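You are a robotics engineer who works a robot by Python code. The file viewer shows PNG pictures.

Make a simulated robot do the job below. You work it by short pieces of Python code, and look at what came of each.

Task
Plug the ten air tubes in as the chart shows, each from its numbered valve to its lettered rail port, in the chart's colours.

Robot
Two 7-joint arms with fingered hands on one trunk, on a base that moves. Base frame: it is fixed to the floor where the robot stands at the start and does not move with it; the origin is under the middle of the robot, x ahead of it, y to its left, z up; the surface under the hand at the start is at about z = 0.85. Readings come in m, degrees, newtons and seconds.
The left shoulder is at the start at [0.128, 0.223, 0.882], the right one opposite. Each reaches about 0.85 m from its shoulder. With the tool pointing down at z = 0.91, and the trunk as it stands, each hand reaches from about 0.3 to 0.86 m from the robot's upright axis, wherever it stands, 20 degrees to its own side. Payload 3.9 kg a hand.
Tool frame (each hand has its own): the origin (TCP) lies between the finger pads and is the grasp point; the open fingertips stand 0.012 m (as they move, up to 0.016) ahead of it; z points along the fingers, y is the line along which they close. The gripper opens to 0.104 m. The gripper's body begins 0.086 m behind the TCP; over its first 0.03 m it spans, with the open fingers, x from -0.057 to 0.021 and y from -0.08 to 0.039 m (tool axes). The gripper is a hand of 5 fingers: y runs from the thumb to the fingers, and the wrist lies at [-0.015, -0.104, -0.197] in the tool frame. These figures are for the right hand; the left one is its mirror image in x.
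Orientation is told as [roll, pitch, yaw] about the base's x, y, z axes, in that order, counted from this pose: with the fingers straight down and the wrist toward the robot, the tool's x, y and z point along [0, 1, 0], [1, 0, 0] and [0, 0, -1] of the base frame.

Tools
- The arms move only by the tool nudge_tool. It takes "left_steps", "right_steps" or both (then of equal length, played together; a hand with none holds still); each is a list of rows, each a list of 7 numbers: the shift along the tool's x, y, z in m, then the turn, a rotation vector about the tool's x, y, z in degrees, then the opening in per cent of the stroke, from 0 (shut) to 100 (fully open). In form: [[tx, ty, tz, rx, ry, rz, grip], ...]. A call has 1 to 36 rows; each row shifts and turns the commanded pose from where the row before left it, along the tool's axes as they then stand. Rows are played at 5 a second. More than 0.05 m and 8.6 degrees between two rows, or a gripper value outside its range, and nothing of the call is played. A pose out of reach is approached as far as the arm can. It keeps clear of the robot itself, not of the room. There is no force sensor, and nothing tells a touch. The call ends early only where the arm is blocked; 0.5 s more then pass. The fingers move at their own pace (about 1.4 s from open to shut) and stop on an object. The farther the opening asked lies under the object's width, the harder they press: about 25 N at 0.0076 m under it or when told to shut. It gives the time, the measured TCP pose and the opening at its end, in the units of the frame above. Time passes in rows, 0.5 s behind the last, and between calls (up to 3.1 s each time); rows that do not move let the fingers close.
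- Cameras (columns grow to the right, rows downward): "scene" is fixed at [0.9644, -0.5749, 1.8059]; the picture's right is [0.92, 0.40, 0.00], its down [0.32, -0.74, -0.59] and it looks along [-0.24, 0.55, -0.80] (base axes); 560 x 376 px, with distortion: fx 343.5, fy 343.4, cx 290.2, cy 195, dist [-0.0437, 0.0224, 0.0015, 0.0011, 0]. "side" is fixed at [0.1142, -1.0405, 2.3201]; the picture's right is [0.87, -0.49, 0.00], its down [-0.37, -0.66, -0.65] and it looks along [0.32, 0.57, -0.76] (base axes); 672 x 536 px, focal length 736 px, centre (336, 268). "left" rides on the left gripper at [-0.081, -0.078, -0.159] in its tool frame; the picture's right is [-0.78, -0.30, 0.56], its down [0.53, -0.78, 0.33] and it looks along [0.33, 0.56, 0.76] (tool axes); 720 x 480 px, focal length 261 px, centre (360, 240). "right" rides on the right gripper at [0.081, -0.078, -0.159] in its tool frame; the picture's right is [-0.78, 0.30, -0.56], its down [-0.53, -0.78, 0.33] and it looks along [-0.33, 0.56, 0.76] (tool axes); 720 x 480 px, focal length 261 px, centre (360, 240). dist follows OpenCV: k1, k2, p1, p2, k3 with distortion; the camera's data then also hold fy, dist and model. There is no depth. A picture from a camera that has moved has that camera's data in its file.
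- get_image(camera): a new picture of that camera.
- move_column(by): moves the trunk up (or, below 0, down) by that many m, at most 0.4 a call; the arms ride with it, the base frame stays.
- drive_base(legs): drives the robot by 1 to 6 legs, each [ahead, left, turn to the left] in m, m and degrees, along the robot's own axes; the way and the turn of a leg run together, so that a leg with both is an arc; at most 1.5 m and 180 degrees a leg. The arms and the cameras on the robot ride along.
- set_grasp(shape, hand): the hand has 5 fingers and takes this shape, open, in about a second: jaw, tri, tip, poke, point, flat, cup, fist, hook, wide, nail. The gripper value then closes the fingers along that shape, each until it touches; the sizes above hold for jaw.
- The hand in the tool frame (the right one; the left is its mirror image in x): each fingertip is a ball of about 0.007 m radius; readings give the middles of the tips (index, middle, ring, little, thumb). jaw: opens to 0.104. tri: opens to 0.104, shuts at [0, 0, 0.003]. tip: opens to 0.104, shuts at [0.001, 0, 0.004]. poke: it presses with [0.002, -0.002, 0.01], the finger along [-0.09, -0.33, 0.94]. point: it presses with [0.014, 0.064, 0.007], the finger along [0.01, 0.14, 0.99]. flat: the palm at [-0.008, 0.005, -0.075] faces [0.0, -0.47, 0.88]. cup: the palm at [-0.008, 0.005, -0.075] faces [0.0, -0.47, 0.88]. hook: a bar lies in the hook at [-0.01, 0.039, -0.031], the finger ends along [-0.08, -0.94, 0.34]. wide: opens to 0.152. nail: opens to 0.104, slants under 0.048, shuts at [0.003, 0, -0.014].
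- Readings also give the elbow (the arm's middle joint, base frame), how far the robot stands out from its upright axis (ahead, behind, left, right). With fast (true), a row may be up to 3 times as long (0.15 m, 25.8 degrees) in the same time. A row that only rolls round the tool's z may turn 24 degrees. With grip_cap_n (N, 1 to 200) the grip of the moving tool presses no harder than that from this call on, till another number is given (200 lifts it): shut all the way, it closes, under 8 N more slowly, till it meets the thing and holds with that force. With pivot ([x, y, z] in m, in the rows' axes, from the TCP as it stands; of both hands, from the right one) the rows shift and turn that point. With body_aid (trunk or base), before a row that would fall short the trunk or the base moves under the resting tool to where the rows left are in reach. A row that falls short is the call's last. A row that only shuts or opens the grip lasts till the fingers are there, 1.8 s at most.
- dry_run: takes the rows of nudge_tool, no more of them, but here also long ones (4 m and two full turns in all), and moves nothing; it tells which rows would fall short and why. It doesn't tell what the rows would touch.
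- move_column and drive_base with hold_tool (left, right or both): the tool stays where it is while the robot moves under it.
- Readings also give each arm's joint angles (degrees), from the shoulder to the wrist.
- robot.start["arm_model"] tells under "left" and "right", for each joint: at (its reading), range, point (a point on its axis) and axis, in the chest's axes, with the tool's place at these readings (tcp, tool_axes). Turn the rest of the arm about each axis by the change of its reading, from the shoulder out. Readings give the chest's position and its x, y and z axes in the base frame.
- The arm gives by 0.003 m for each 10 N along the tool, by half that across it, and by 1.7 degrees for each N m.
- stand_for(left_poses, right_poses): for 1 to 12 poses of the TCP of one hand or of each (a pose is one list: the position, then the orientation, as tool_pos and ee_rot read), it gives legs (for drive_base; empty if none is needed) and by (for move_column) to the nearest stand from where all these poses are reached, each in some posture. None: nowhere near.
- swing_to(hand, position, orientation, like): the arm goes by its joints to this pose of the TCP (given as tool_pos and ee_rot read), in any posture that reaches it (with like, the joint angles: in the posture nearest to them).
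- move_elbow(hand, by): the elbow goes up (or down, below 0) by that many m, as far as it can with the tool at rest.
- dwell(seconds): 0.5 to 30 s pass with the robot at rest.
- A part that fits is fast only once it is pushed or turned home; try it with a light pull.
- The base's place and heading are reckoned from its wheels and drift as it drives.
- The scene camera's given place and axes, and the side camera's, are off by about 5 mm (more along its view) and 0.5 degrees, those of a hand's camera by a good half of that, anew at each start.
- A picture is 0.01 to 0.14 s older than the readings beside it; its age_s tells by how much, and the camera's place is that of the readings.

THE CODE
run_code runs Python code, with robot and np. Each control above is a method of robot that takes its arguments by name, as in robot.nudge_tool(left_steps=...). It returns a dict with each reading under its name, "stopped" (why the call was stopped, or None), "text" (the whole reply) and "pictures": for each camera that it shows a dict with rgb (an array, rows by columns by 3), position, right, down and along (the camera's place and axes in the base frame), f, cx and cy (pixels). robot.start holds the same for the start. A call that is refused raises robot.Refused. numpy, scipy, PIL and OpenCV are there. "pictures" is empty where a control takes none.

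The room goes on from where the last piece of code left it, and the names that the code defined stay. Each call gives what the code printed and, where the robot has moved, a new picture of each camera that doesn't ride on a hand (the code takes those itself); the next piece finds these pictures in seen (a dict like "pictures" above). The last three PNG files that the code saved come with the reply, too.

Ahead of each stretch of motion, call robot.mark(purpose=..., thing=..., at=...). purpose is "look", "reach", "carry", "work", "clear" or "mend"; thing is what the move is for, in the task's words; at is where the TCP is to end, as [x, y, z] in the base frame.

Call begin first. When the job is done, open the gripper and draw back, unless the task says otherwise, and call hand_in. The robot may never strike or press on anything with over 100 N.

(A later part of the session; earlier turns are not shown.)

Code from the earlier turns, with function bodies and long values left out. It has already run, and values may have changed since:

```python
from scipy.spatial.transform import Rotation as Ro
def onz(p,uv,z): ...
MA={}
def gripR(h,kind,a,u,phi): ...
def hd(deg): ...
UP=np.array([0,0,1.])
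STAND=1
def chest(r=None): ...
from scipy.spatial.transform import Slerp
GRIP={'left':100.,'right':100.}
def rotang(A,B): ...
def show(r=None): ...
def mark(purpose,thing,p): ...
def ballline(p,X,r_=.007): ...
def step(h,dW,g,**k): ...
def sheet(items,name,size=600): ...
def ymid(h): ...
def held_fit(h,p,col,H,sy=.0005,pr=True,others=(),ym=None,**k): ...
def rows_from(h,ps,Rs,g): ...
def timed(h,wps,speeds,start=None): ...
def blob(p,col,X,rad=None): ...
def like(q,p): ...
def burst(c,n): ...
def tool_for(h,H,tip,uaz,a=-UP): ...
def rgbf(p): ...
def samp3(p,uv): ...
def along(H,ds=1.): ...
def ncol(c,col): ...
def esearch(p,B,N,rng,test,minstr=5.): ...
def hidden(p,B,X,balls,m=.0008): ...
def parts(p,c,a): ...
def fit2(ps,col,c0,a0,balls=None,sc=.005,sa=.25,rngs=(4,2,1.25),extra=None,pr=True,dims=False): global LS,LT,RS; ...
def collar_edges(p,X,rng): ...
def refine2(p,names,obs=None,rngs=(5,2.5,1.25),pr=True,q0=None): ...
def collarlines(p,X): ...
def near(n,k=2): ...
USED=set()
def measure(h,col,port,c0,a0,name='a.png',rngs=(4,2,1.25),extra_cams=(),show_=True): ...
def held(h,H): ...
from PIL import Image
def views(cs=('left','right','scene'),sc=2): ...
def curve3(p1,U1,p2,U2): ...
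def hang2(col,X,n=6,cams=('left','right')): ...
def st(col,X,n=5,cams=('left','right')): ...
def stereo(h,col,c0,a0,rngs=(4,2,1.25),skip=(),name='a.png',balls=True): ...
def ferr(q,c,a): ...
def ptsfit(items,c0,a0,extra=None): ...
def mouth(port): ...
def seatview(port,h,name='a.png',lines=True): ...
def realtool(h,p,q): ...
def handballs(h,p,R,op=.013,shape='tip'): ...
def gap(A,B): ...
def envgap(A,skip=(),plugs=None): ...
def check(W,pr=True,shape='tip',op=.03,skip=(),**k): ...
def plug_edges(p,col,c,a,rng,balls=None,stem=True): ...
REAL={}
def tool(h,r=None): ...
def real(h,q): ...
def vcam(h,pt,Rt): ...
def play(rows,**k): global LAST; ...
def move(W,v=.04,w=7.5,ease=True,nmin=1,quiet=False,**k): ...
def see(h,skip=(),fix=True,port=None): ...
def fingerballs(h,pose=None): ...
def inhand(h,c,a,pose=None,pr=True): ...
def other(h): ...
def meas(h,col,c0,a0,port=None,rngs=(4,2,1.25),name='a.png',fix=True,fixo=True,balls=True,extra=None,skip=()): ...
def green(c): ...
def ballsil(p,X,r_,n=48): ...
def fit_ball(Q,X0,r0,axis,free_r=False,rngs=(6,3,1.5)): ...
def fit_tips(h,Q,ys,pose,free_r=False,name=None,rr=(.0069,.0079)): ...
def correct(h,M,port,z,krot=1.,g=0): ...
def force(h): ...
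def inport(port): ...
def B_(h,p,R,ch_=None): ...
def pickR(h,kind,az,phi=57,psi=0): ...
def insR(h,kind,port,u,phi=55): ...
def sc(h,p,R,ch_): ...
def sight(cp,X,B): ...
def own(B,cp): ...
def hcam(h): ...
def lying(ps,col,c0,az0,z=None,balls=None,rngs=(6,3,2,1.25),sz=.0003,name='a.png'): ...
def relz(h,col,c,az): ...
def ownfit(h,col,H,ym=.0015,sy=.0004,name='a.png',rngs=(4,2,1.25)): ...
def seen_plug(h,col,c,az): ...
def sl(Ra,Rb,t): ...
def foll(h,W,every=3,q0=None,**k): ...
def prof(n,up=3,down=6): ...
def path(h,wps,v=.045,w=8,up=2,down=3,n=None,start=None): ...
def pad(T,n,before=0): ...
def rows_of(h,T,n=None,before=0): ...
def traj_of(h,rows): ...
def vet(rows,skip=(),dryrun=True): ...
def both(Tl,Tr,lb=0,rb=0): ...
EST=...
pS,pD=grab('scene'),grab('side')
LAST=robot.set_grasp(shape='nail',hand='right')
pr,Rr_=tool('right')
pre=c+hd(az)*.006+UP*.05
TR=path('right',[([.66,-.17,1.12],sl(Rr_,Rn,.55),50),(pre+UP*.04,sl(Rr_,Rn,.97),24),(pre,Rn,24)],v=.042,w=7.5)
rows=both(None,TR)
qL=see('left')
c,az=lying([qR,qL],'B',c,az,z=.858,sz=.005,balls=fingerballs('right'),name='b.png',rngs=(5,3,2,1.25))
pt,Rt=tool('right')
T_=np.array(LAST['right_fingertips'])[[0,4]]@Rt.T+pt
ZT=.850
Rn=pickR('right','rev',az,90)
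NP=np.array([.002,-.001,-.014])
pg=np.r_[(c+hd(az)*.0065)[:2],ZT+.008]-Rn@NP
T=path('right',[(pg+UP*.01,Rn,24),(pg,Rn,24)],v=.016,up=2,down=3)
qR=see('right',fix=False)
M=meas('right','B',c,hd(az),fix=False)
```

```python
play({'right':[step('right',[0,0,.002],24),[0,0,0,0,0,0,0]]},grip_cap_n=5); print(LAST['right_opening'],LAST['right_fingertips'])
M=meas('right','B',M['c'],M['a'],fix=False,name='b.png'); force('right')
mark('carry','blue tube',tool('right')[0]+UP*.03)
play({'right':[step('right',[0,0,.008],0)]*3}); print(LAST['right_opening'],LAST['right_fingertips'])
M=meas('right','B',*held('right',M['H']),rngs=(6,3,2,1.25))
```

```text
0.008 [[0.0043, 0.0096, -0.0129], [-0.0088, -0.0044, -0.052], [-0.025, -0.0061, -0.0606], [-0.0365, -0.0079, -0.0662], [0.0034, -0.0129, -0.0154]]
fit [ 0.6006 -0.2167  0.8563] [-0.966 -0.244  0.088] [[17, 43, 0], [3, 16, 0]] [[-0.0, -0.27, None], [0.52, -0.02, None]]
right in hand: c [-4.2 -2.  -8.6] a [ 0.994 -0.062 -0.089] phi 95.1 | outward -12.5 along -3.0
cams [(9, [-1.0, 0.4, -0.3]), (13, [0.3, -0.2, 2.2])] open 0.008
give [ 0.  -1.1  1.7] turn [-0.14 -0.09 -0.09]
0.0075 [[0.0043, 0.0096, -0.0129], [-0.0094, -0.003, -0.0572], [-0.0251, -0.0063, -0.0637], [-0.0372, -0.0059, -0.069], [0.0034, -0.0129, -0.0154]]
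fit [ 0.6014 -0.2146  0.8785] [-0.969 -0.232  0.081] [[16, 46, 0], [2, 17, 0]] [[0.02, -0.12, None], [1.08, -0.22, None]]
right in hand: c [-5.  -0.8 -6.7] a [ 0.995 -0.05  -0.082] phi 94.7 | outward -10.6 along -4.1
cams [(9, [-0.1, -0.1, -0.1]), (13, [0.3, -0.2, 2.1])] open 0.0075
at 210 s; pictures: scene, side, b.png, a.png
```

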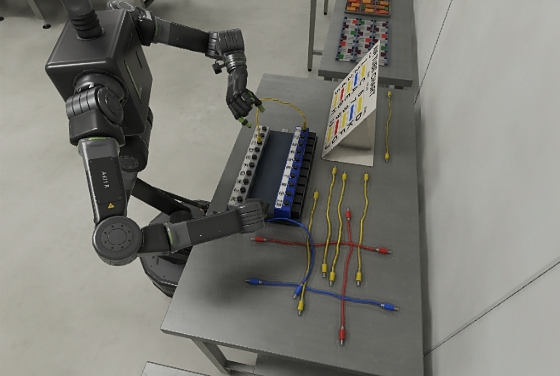

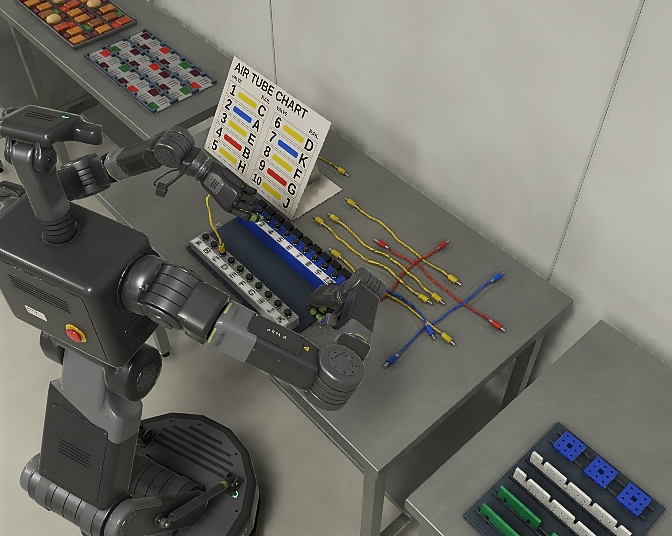

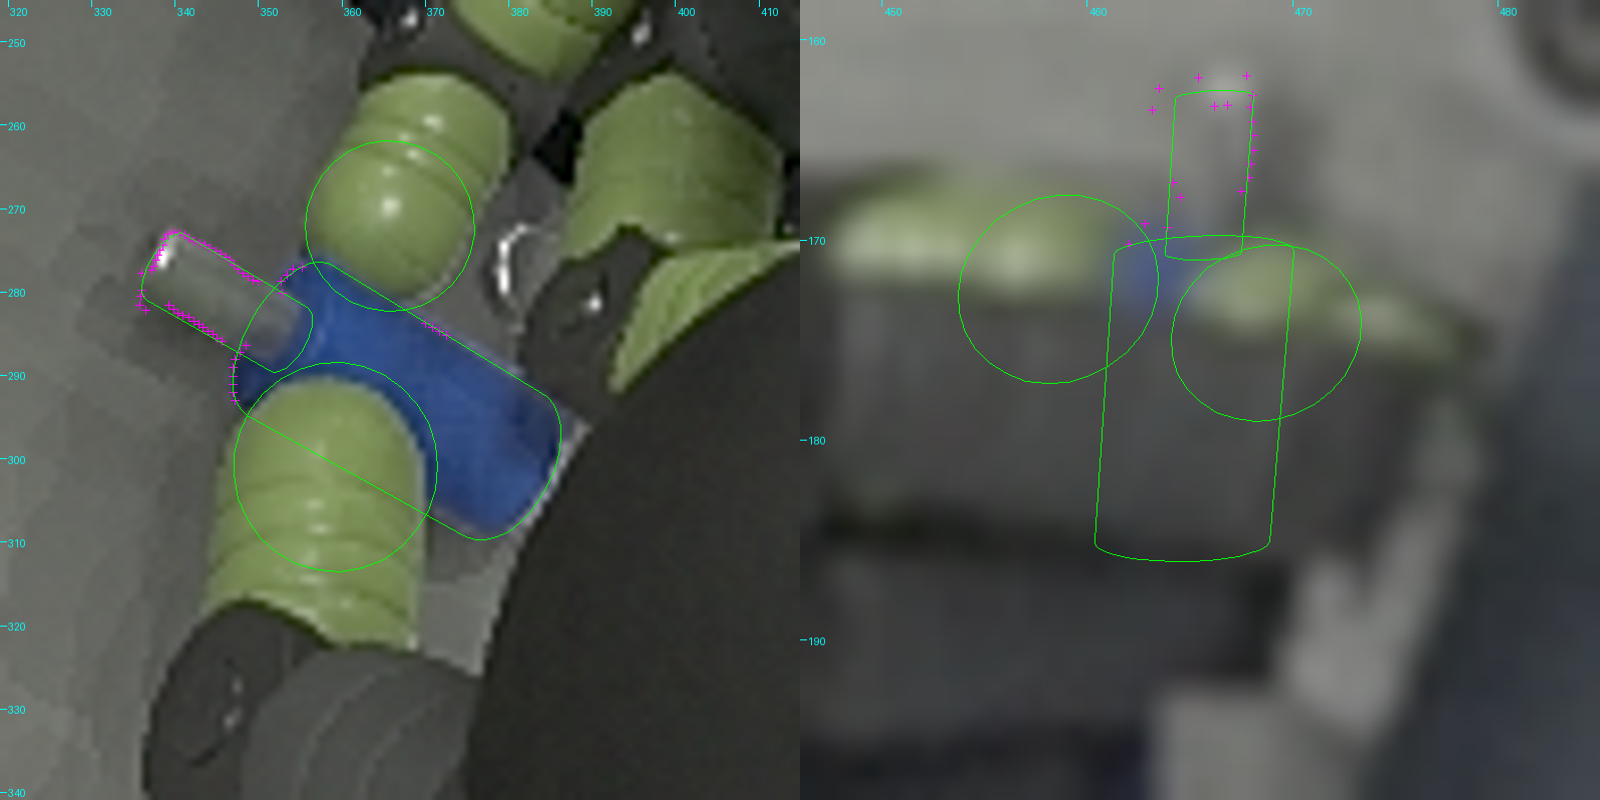

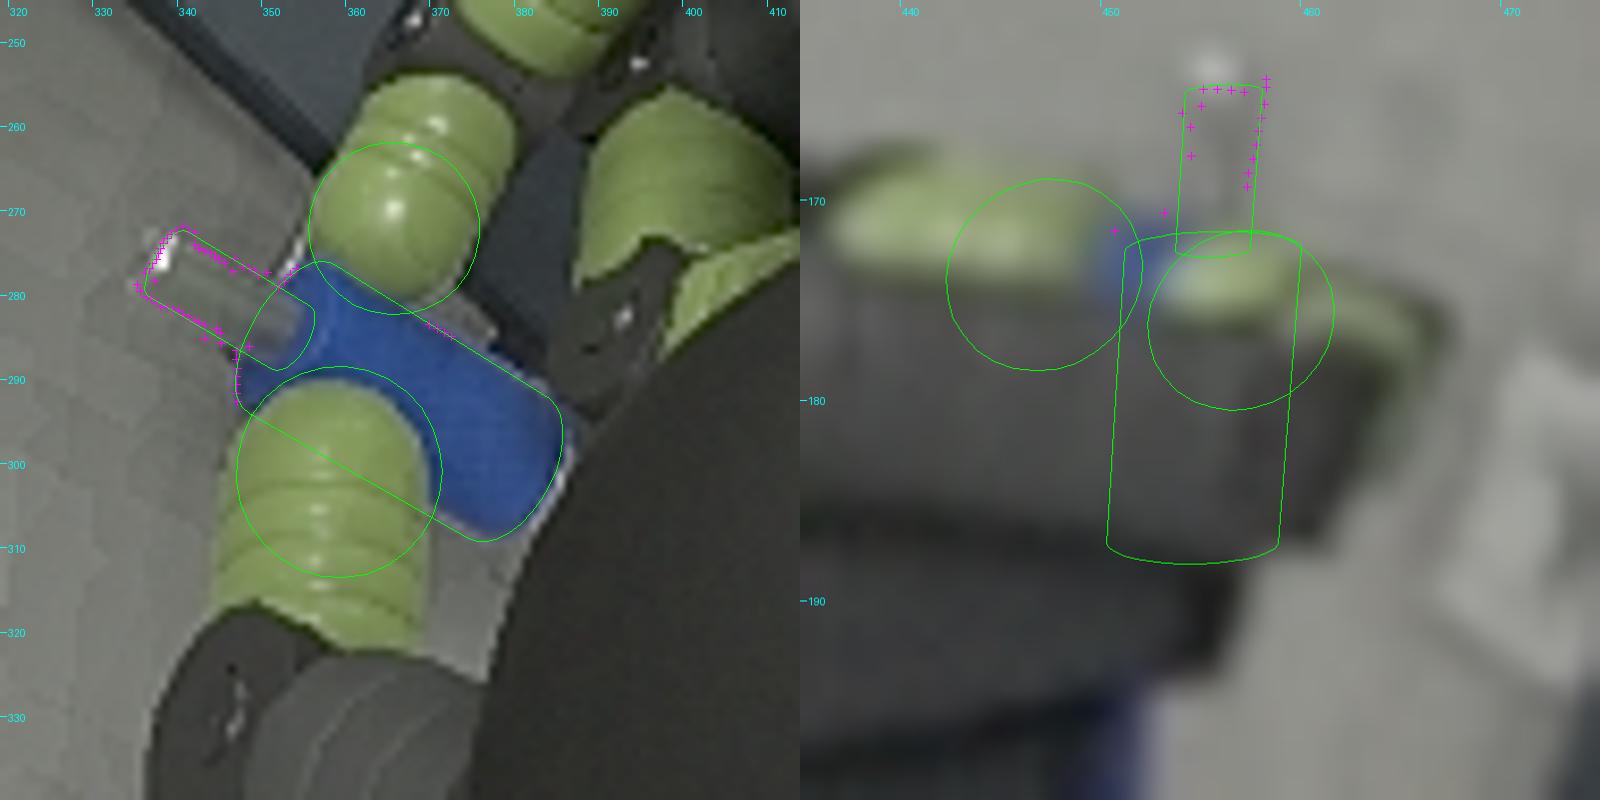

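```python
import inspect
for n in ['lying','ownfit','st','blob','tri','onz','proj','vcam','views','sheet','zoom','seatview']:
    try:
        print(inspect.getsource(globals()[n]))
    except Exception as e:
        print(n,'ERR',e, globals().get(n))
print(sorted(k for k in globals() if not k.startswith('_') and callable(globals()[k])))
show()
```

```text
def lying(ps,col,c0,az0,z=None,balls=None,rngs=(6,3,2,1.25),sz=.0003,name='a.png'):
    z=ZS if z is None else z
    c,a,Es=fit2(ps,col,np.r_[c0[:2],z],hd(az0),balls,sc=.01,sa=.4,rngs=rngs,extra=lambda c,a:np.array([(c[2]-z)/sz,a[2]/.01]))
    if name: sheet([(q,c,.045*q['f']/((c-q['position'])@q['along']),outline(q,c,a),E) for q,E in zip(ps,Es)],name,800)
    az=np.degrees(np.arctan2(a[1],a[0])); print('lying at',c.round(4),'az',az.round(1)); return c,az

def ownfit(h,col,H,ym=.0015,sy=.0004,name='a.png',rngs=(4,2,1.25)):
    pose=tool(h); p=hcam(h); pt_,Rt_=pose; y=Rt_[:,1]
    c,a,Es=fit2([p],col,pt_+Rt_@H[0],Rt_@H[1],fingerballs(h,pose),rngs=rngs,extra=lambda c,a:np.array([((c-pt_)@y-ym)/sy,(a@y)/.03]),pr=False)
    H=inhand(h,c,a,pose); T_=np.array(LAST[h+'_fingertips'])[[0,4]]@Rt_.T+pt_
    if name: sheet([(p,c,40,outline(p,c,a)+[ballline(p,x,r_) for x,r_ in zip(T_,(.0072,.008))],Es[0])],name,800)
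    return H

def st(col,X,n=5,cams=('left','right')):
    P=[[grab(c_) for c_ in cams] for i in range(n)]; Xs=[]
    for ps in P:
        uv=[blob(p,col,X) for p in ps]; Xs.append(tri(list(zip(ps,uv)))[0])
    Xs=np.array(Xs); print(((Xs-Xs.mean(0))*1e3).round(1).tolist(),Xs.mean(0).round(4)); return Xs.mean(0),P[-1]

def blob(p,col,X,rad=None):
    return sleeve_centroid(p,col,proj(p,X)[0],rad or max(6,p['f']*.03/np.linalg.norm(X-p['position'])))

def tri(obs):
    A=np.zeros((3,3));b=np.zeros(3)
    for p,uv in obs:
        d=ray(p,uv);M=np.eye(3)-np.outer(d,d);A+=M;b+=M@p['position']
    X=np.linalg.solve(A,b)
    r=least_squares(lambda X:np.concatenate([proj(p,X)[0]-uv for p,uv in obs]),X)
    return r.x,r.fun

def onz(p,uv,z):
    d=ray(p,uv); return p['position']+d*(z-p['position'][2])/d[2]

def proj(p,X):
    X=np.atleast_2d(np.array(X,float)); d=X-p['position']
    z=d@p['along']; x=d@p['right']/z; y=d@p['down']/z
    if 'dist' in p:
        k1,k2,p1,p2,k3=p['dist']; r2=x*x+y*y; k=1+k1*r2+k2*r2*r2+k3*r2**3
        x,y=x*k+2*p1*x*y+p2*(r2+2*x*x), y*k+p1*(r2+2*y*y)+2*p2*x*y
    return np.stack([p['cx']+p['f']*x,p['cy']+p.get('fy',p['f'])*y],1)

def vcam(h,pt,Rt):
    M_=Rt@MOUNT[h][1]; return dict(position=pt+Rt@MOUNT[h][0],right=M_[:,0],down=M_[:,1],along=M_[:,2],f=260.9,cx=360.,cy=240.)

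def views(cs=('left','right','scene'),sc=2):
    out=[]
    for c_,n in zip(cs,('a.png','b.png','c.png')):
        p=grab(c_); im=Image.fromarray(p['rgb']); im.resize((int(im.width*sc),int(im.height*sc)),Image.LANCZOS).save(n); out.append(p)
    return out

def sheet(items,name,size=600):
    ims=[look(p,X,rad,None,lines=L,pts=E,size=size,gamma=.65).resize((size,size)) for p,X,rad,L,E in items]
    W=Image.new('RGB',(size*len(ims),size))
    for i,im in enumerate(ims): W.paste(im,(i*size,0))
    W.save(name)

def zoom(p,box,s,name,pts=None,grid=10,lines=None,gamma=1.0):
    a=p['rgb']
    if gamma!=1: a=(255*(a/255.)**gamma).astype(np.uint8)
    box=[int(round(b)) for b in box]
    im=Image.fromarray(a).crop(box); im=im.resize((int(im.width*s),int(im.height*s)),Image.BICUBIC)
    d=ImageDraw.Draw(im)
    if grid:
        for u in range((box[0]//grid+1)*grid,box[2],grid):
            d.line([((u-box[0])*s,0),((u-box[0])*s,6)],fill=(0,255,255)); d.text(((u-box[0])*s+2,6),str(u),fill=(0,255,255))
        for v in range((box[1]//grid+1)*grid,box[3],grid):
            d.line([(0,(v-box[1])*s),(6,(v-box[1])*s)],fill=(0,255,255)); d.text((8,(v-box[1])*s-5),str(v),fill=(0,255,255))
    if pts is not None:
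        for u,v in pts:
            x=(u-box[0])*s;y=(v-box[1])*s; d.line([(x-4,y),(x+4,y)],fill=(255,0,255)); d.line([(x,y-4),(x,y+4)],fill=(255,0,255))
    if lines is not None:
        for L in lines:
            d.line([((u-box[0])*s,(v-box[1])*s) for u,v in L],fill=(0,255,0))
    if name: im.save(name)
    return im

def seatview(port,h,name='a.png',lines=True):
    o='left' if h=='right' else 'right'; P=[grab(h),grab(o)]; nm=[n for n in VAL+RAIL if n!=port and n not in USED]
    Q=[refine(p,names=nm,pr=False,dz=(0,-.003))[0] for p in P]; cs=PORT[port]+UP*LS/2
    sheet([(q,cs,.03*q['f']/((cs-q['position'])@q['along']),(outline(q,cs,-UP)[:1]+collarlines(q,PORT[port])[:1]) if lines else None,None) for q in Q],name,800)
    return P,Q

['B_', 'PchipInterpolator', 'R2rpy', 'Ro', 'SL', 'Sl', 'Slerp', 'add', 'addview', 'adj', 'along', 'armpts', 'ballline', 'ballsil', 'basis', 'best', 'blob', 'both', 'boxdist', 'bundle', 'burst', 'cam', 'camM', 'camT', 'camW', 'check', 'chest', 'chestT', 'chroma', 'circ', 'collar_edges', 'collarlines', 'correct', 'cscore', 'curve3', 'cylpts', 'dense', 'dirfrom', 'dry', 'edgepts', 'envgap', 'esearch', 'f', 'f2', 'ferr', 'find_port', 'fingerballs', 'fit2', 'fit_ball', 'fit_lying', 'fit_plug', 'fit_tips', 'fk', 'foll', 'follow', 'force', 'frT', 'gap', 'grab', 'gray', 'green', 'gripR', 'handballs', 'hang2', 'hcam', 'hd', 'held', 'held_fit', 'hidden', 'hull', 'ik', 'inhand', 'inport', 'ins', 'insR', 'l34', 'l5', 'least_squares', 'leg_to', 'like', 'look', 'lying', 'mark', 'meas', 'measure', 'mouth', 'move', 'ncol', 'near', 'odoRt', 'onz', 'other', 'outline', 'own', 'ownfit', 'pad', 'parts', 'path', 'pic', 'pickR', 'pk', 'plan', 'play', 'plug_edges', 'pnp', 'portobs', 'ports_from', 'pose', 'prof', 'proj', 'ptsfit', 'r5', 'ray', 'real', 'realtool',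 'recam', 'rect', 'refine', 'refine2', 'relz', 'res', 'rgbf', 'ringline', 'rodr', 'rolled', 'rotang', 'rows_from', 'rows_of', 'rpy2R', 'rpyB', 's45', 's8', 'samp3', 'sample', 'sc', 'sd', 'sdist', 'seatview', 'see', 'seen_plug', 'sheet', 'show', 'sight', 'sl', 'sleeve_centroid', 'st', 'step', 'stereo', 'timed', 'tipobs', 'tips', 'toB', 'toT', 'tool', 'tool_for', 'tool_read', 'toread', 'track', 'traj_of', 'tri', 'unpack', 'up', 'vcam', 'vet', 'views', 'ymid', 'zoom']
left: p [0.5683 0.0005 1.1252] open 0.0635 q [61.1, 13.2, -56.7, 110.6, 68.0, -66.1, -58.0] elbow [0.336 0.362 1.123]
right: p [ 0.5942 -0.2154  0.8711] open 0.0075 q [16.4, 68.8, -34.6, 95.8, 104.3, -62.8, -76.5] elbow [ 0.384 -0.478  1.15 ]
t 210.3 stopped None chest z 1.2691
at 210 s; pictures: none, as the robot has not moved
```

```python
P=views(('left','right','side'),sc=2)
print(EST,GRIP,STAND,USED)
```

```text
{'left': (array([0.5686, 0.0025, 1.1259]), array([[ 0.6797, -0.2647,  0.6841],
       [-0.1883, -0.9643, -0.186 ],
       [ 0.7089, -0.0024, -0.7053]])), 'right': (array([ 0.5964, -0.2147,  0.8718]), array([[-0.9829, -0.1842,  0.0018],
       [-0.1842,  0.9829, -0.0025],
       [-0.0013, -0.0028, -1.    ]]))} {'left': 60.0, 'right': 0.0} 1 {'C', '1'}
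at 210 s; pictures: a.png, b.png, c.png
```

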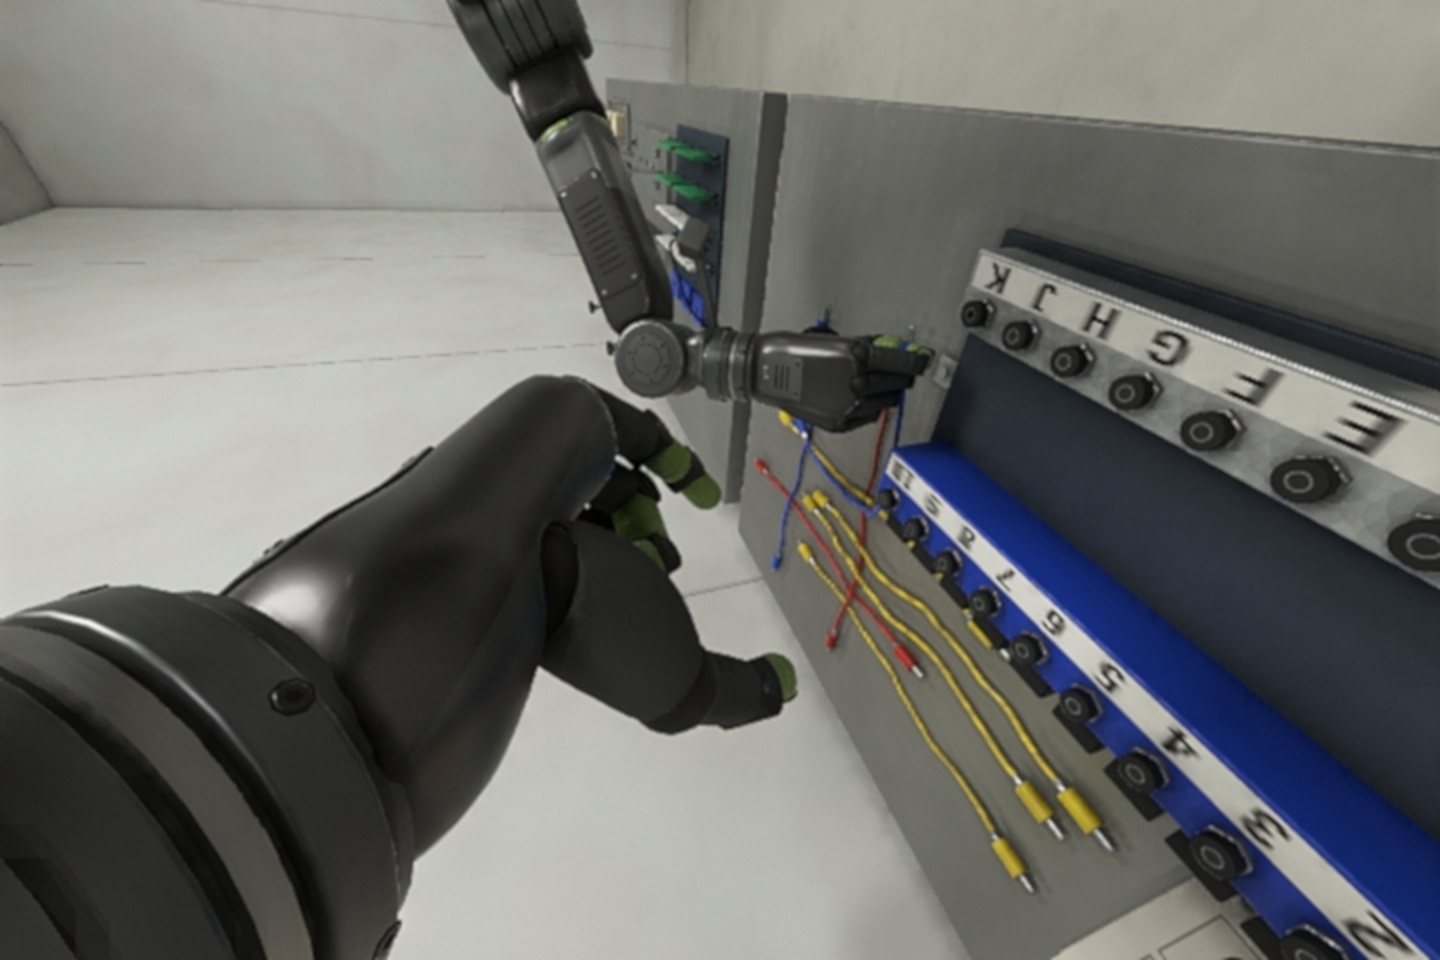

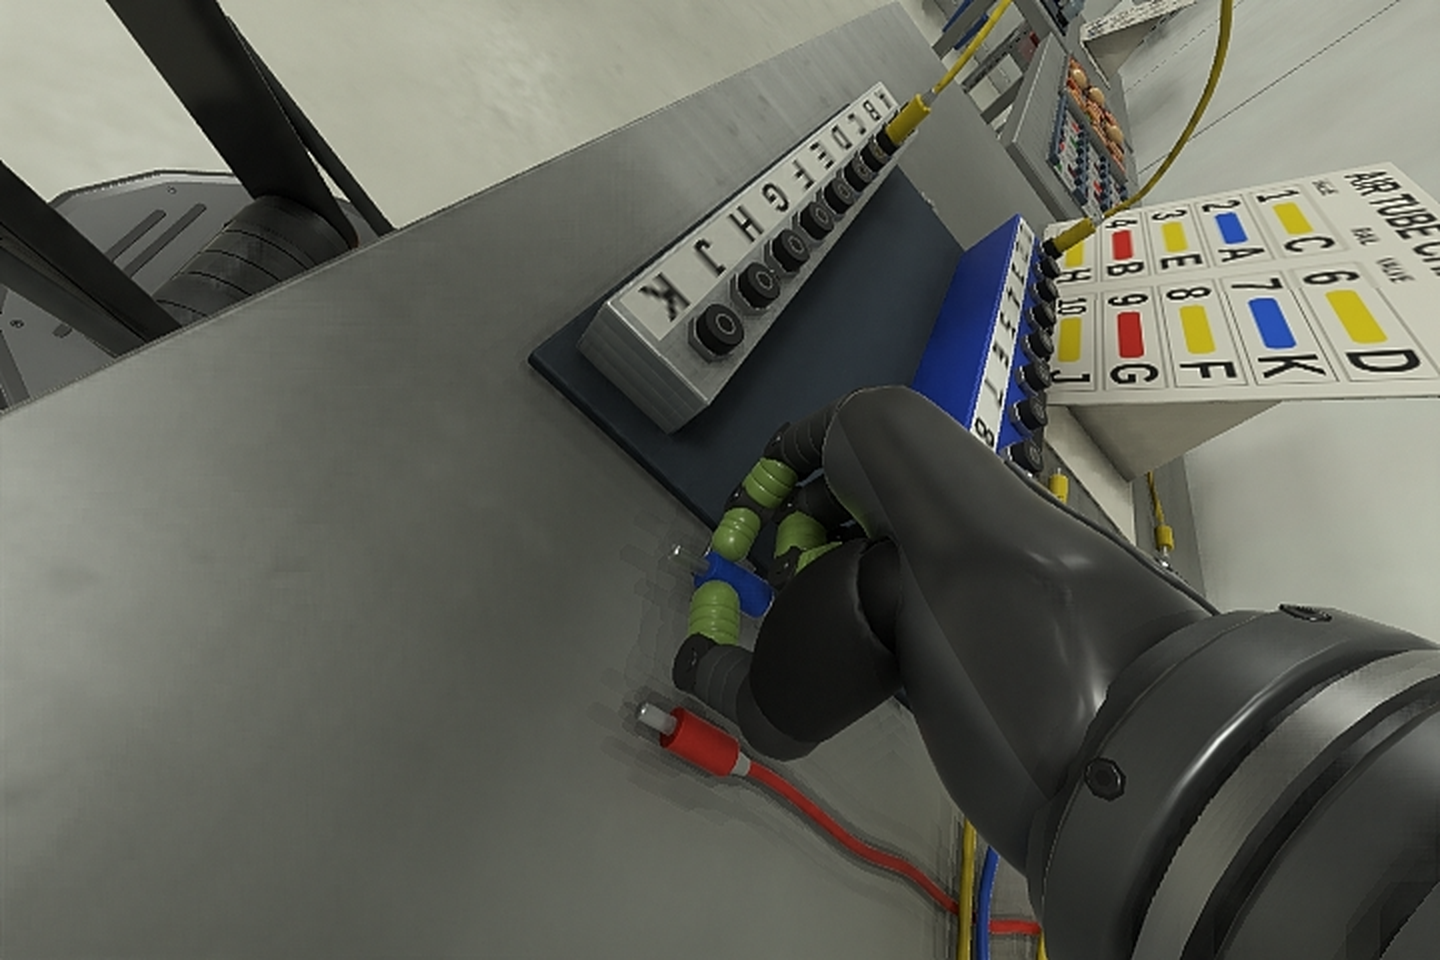

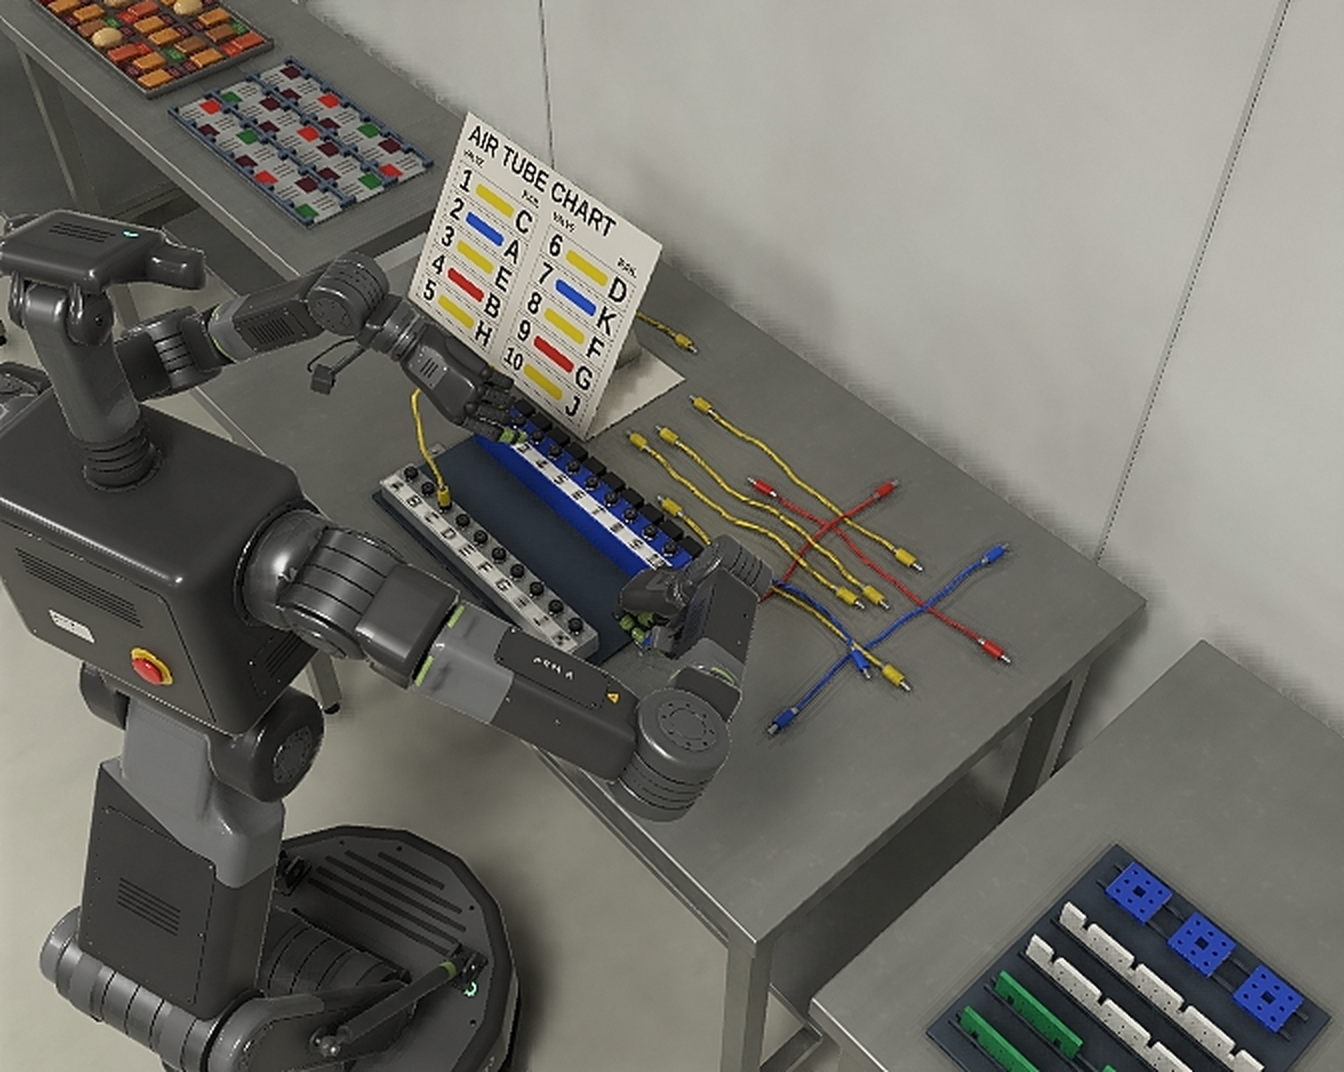

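```python
ch=chest(); print(ch[0],np.degrees(MA['right']['lo']).round(),np.degrees(MA['right']['hi']).round())
print('shoulders',[(ch[0]+ch[1]@MA[h]['pt'][1]).round(3) for h in ('left','right')])
for p in [(0.60,-0.05,1.34),(0.66,-0.05,1.34),(0.66,-0.15,1.30)]:
    print(p)
    for u in (190,210,230,250,270):
        print('  u',u,[sc('right',p,gripR('right','rev',-UP,hd(u),f),ch) for f in (20,35,50,65,80)],' pen',[sc('right',p,gripR('right','pen',-UP,hd(u),f),ch) for f in (20,35,50,65,80)])
```

```text
[ 0.1238 -0.0159  1.2691] [ -66.  -23. -147.    2. -164. -115. -172.] [170. 147. 147. 144. 164. 115. 172.]
shoulders [array([0.083, 0.206, 1.269]), array([ 0.234, -0.214,  1.268])]
(0.6, -0.05, 1.34)
  u 190 [' 1.0', ' 1.0', ' 0.9', ' 0.4', '  - ']  pen [' 0.2', ' 0.2', '  - ', '  - ', ' 0.2']
  u 210 [' 1.0', ' 1.0', ' 1.0', ' 0.9', ' 0.5']  pen [' 0.2', ' 0.3', '  - ', '  - ', '  - ']
  u 230 [' 0.9', ' 1.0', ' 1.0', ' 1.0', ' 1.0']  pen [' 0.2', ' 0.3', ' 0.4', '  - ', '  - ']
  u 250 [' 0.3', ' 0.9', ' 1.0', ' 1.0', ' 1.0']  pen [' 0.4', ' 1.0', ' 0.5', ' 0.2', '  - ']
  u 270 ['  - ', ' 0.2', ' 0.7', ' 0.8', ' 1.0']  pen [' 1.0', ' 1.0', ' 0.9', ' 0.7', ' 0.5']
(0.66, -0.05, 1.34)
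  u 190 [' 1.0', ' 1.0', ' 1.0', ' 0.9', ' 0.5']  pen [' 0.2', ' 0.2', '  - ', ' 0.2', ' 0.3']
  u 210 [' 1.0', ' 1.0', ' 1.0', ' 1.0', ' 1.0']  pen [' 0.2', ' 0.2', ' 0.3', ' 0.2', ' 0.3']
  u 230 [' 0.6', ' 1.0', ' 1.0', ' 1.0', ' 1.0']  pen [' 0.2', ' 0.4', ' 0.8', ' 0.5', ' 0.2']
  u 250 [' 0.2', ' 0.7', ' 1.0', ' 1.0', ' 1.0']  pen [' 0.7', ' 1.0', ' 1.0', ' 0.7', ' 0.4']
  u 270 ['  - ', '  - ', ' 0.3', ' 0.5', ' 0.9']  pen [' 1.0', ' 1.0', ' 1.0', ' 1.0', ' 1.0']
(0.66, -0.15, 1.3)
  u 190 [' 1.0', ' 1.0', ' 1.0', ' 0.8', ' 0.4']  pen [' 0.3', ' 0.3', ' 0.2', ' 0.2', ' 0.2']
  u 210 [' 1.0', ' 1.0', ' 1.0', ' 1.0', ' 1.0']  pen [' 0.3', ' 0.2', ' 0.2', '  - ', '  - ']
  u 230 [' 0.4', ' 1.0', ' 1.0', ' 1.0', ' 1.0']  pen [' 0.2', ' 0.7', ' 0.5', ' 0.2', '  - ']
  u 250 [' 0.2', ' 0.7', ' 0.9', ' 1.0', ' 1.0']  pen [' 0.9', ' 1.0', ' 0.8', ' 0.6', ' 0.5']
  u 270 ['  - ', '  - ', ' 0.2', ' 0.2', ' 0.4']  pen [' 1.0', ' 1.0', ' 1.0', ' 1.0', ' 1.0']
at 210 s; pictures: none, as the robot has not moved
```

```python
def sm(t): t=np.clip(t,0,1); return np.where(t<.5,2*t*t,1-2*(1-t)**2)
def blend(p0,segs,n):
    """sum of smooth shifts: segs = [(shift, first row, rows)]"""
    t=np.arange(1,n+1); return np.array(p0,float)+sum(np.outer(sm((t-a)/d),np.array(s,float)) for s,a,d in segs)
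def rblend(keys,n):
    """keys = [(R, row)]"""
    t=np.arange(1,n+1); tk=np.array([k[1] for k in keys],float); s=np.r_[0,np.cumsum([rotang(a[0],b[0])+1e-6 for a,b in zip(keys[:-1],keys[1:])])]
    ss=np.zeros(n)
    for i in range(len(keys)-1):
        u=np.clip((t-tk[i])/(tk[i+1]-tk[i]),0,1); ss+=(s[i+1]-s[i])*(.5*u+.5*(3*u*u-2*u**3))
    return Slerp(s,Ro.from_matrix([k[0] for k in keys]))(np.minimum(ss,s[-1])).as_matrix()
p0,R0=tool('right'); n=27
ps=blend(p0,[((0,0,.36),0,14),((.115,-.15,0),1,11),((0,0,.118),11,9),((-.071,.315,0),15.5,11.3)],n)
Rs=rblend([(R0,0),(R0,2),(gripR('right','rev',-UP,hd(205),38),24)],n)
print(np.c_[ps.round(3),np.linalg.norm(np.diff(np.r_[[p0],ps],axis=0),axis=1).round(3),np.linalg.norm(ps-[.765,-.39,.86],axis=1).round(3)])
rows={'right':rows_from('right',ps,Rs,0)}; vet(rows)
```

```text
[[ 0.596 -0.215  0.875  0.004  0.244]
 [ 0.598 -0.217  0.886  0.011  0.242]
 [ 0.604 -0.225  0.905  0.021  0.235]
 [ 0.613 -0.237  0.931  0.03   0.227]
 [ 0.627 -0.254  0.964  0.04   0.22 ]
 [ 0.644 -0.277  1.004  0.049  0.22 ]
 [ 0.664 -0.303  1.052  0.058  0.234]
 [ 0.681 -0.325  1.1    0.055  0.262]
 [ 0.694 -0.342  1.14   0.046  0.293]
 [ 0.704 -0.355  1.173  0.037  0.321]
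 [ 0.709 -0.362  1.199  0.027  0.344]
 [ 0.711 -0.365  1.22   0.022  0.365]
 [ 0.711 -0.365  1.24   0.02   0.384]
 [ 0.711 -0.365  1.258  0.018  0.402]
 [ 0.711 -0.365  1.278  0.02   0.423]
 [ 0.711 -0.363  1.303  0.025  0.447]
 [ 0.709 -0.354  1.324  0.023  0.468]
 [ 0.704 -0.334  1.338  0.025  0.485]
 [ 0.698 -0.304  1.347  0.032  0.499]
 [ 0.689 -0.265  1.35   0.041  0.511]
 [ 0.678 -0.215  1.35   0.051  0.527]
 [ 0.666 -0.163  1.35   0.053  0.549]
 [ 0.656 -0.121  1.35   0.043  0.569]
 [ 0.649 -0.088  1.35   0.033  0.587]
 [ 0.644 -0.066  1.35   0.023  0.6  ]
 [ 0.641 -0.053  1.35   0.013  0.607]
 [ 0.64  -0.05   1.35   0.003  0.609]]
27 rows; hands gap 0.144 at 26 env {'right': (0.011, 0)}
  right margin 1.0 joint 6 jump 10.0 min|q6| 63.0 err 0.0002 end [97, 56, -51, 102, 108, -82, -54]
  ['every row is in reach']
at 210 s; pictures: scene, side
```

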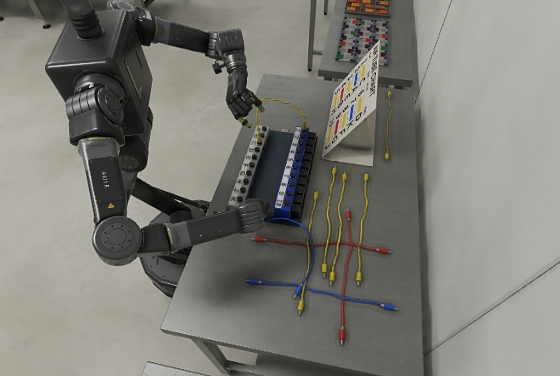

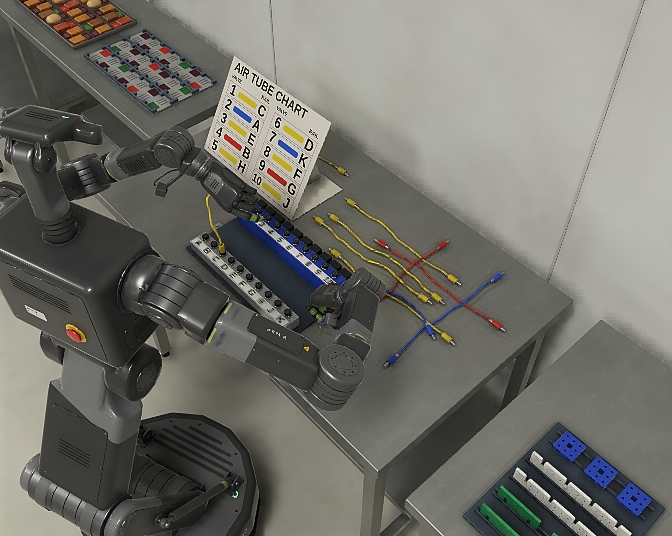

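```python
p0,R0=tool('right'); n=14
ps=blend(p0,[((0,0,.30),0,14),((.10,-.125,0),1,13)],n)
R1=gripR('right','rev',-UP,hd(200),24)
Rs=rblend([(R0,0),(R0,3),(R1,14)],n)
print(np.linalg.norm(np.diff(np.r_[[p0],ps],axis=0),axis=1).max(),ps[-1])
rows={'right':rows_from('right',ps,Rs,0)}; vet(rows)
mark('carry','blue tube for valve 2 to A',ps[-1]); play(rows); EST['right']=None; show()
P=views(('right','scene','side'),sc=2)
```

```text
0.04630838658403093 [ 0.6964 -0.3397  1.1718]
14 rows; hands gap 0.184 at 4 env {'right': (0.01, 0)}
  right margin 19.0 joint 6 jump 5.0 min|q6| 63.0 err 0.0002 end [43, 80, -16, 80, 117, -96, -95]
  ['every row is in reach']
left: p [0.5682 0.0004 1.1253] open 0.0635 q [60.8, 13.3, -56.7, 110.7, 67.9, -66.0, -58.1] elbow [0.335 0.365 1.122]
right: p [ 0.6977 -0.3402  1.169 ] open 0.0072 q [40.6, 80.2, -14.4, 80.0, 117.3, -95.4, -95.9] elbow [ 0.395 -0.498  1.237]
t 213.5 stopped None chest z 1.271
at 215 s; pictures: scene, side, a.png, b.png, c.png
```

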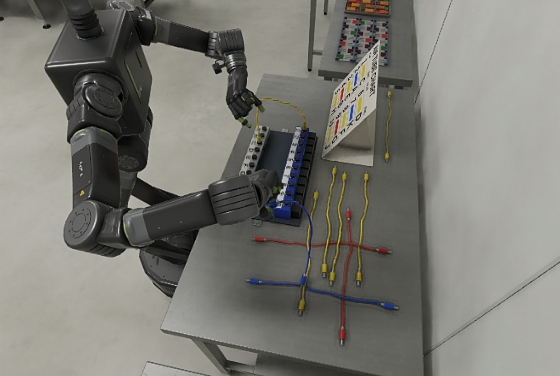

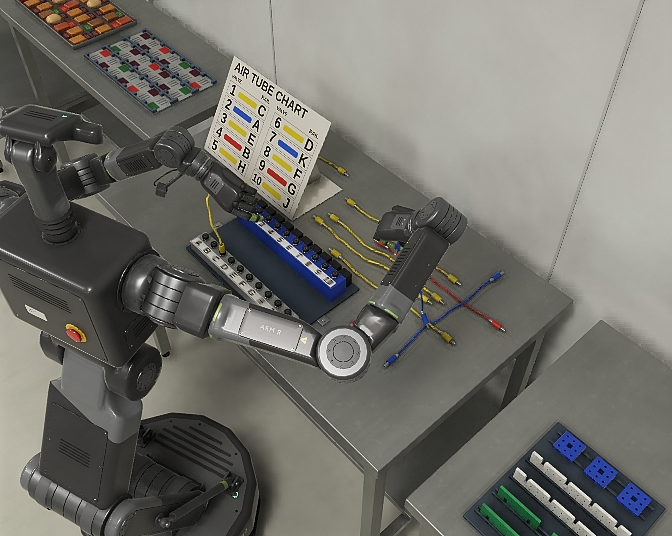

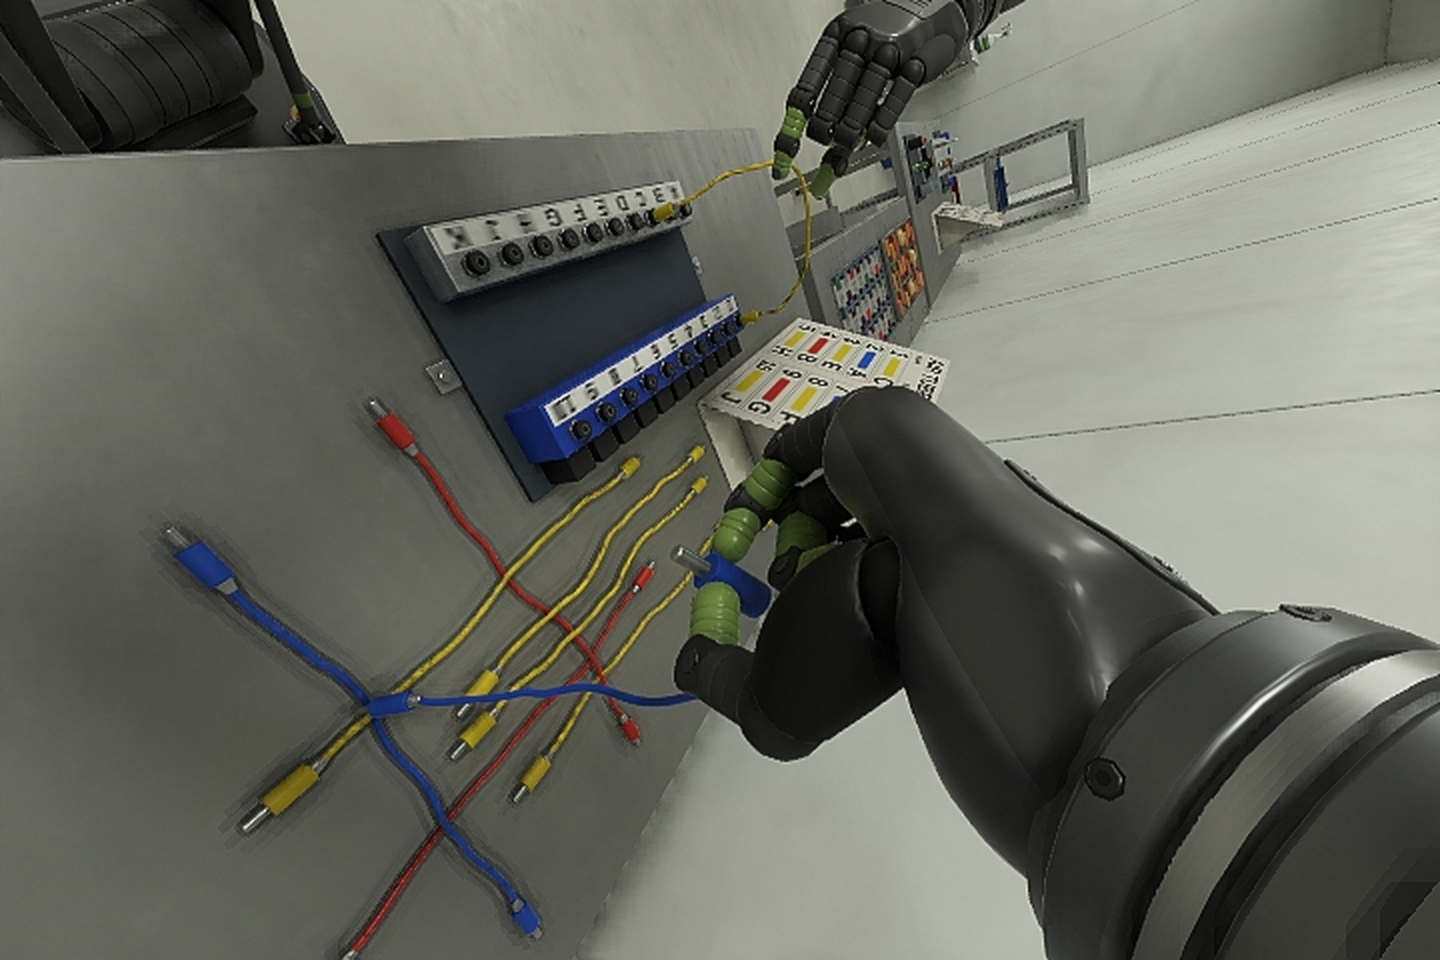

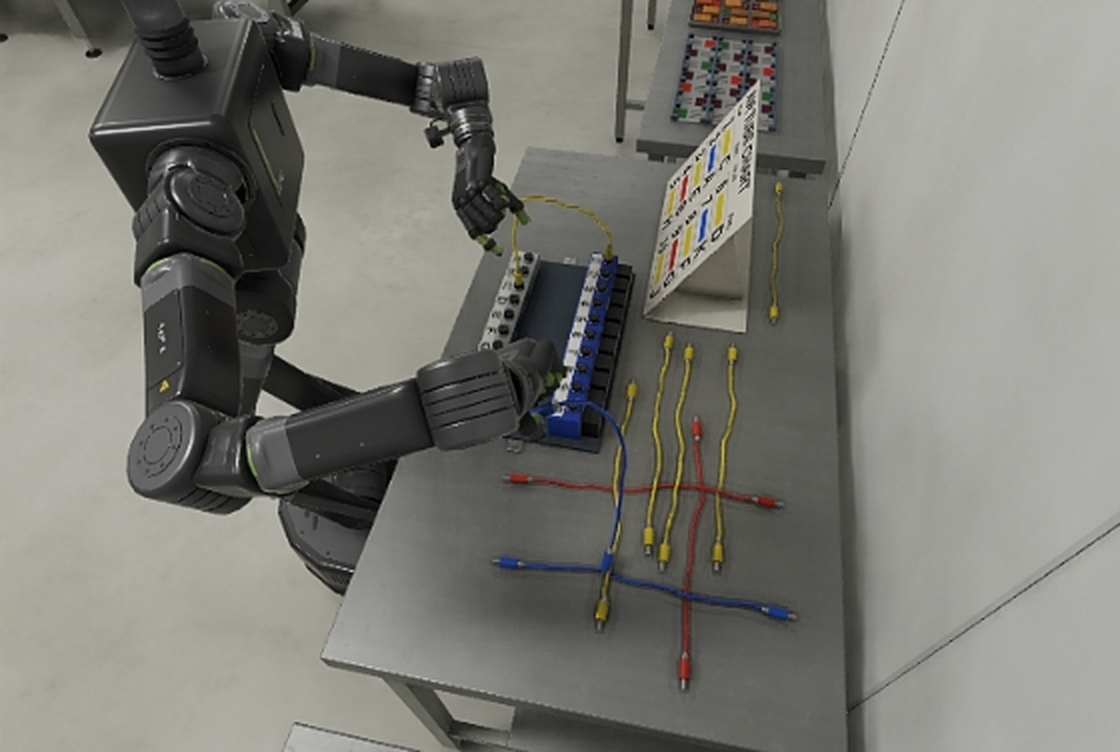

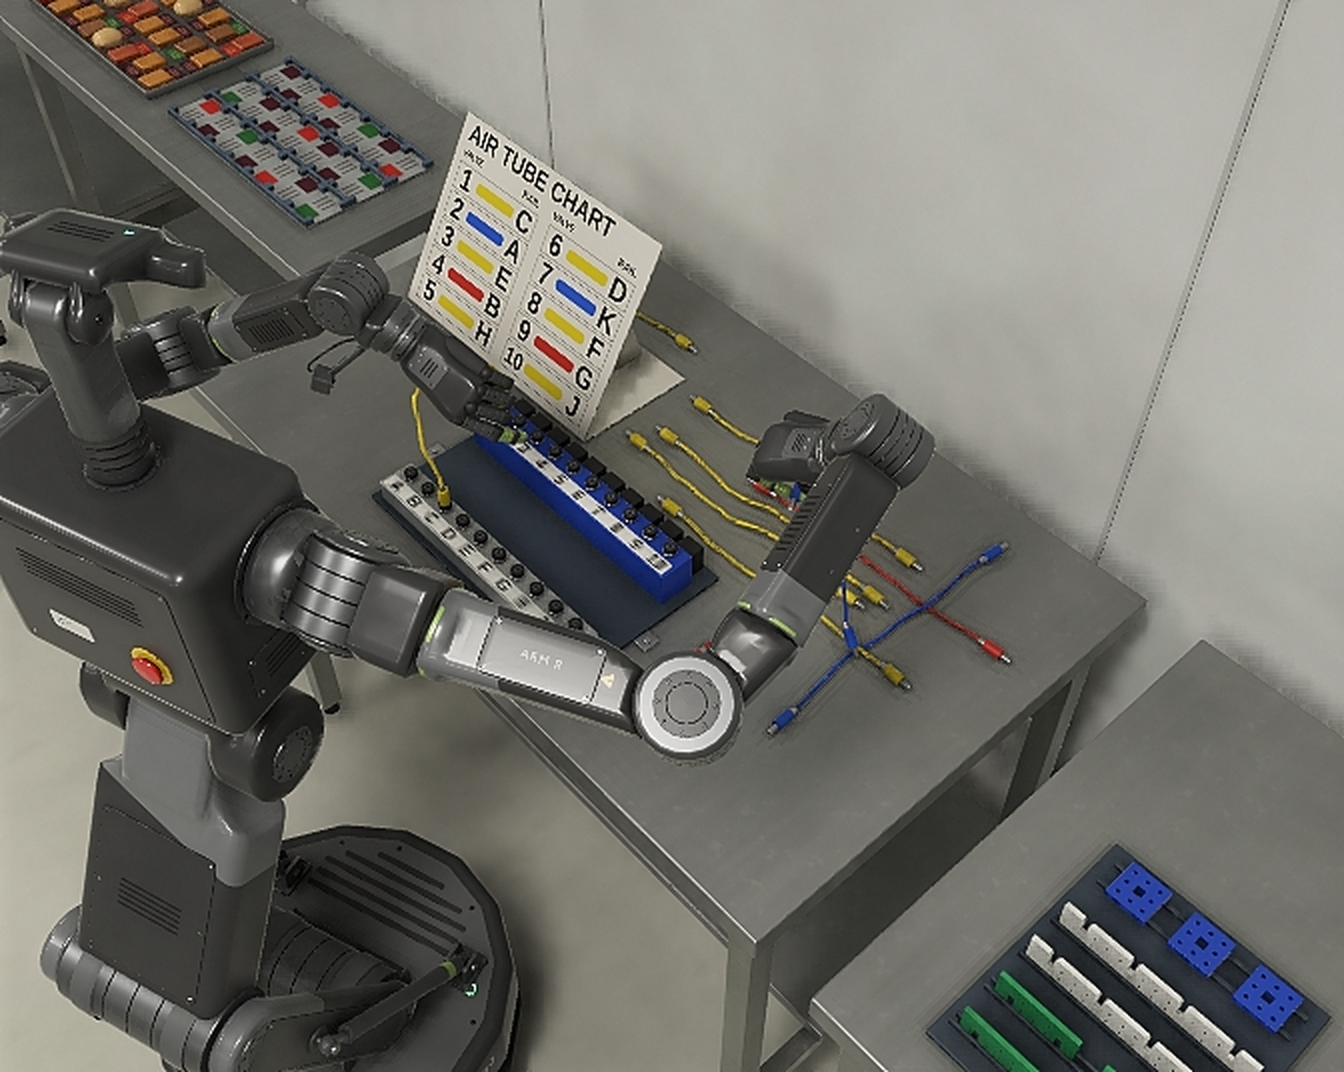

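```python
p0,R0=tool('right'); n=16
pe=np.array([.60,-.055,1.305]); d=pe-p0
ps=blend(p0,[((0,0,d[2]),0,8),((d[0],d[1],0),4,11.6)],n)
R1=gripR('right','rev',-UP,hd(203),38)
Rs=rblend([(R0,0),(R1,14)],n)
print(np.linalg.norm(np.diff(np.r_[[p0],ps],axis=0),axis=1).max(),ps[-1])
rows={'right':rows_from('right',ps,Rs,0)}; vet(rows)
mark('carry','blue tube for valve 2 to A',ps[-1]); play(rows); EST['right']=None; show()
P=views(('left','right','scene'),sc=2)
```

```text
0.0489345729371683 [ 0.6   -0.055  1.305]
16 rows; hands gap 0.088 at 15 env {'right': (0.298, 0)}
  right margin 1.0 joint 7 jump 95.0 min|q6| 49.0 err 0.0059 end [156, 63, -129, 117, 131, -49, -63]
  ['every row is in reach']
Traceback (most recent call last):
  File "code130", line 8, in <module>
    mark('carry','blue tube for valve 2 to A',ps[-1]); play(rows); EST['right']=None; show()
                                                       ~~~~^^^^^^
  File "code96", line 15, in play
    LAST=r=robot.nudge_tool(**{h+'_steps':rows[h][i:i+36] for h in rows},**k)
           ~~~~~~~~~~~~~~~~^^^^^^^^^^^^^^^^^^^^^^^^^^^^^^^^^^^^^^^^^^^^^^^^^^
Refused: row 1 steps farther than a row can; nothing moved
at 216 s; pictures: scene, side
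```

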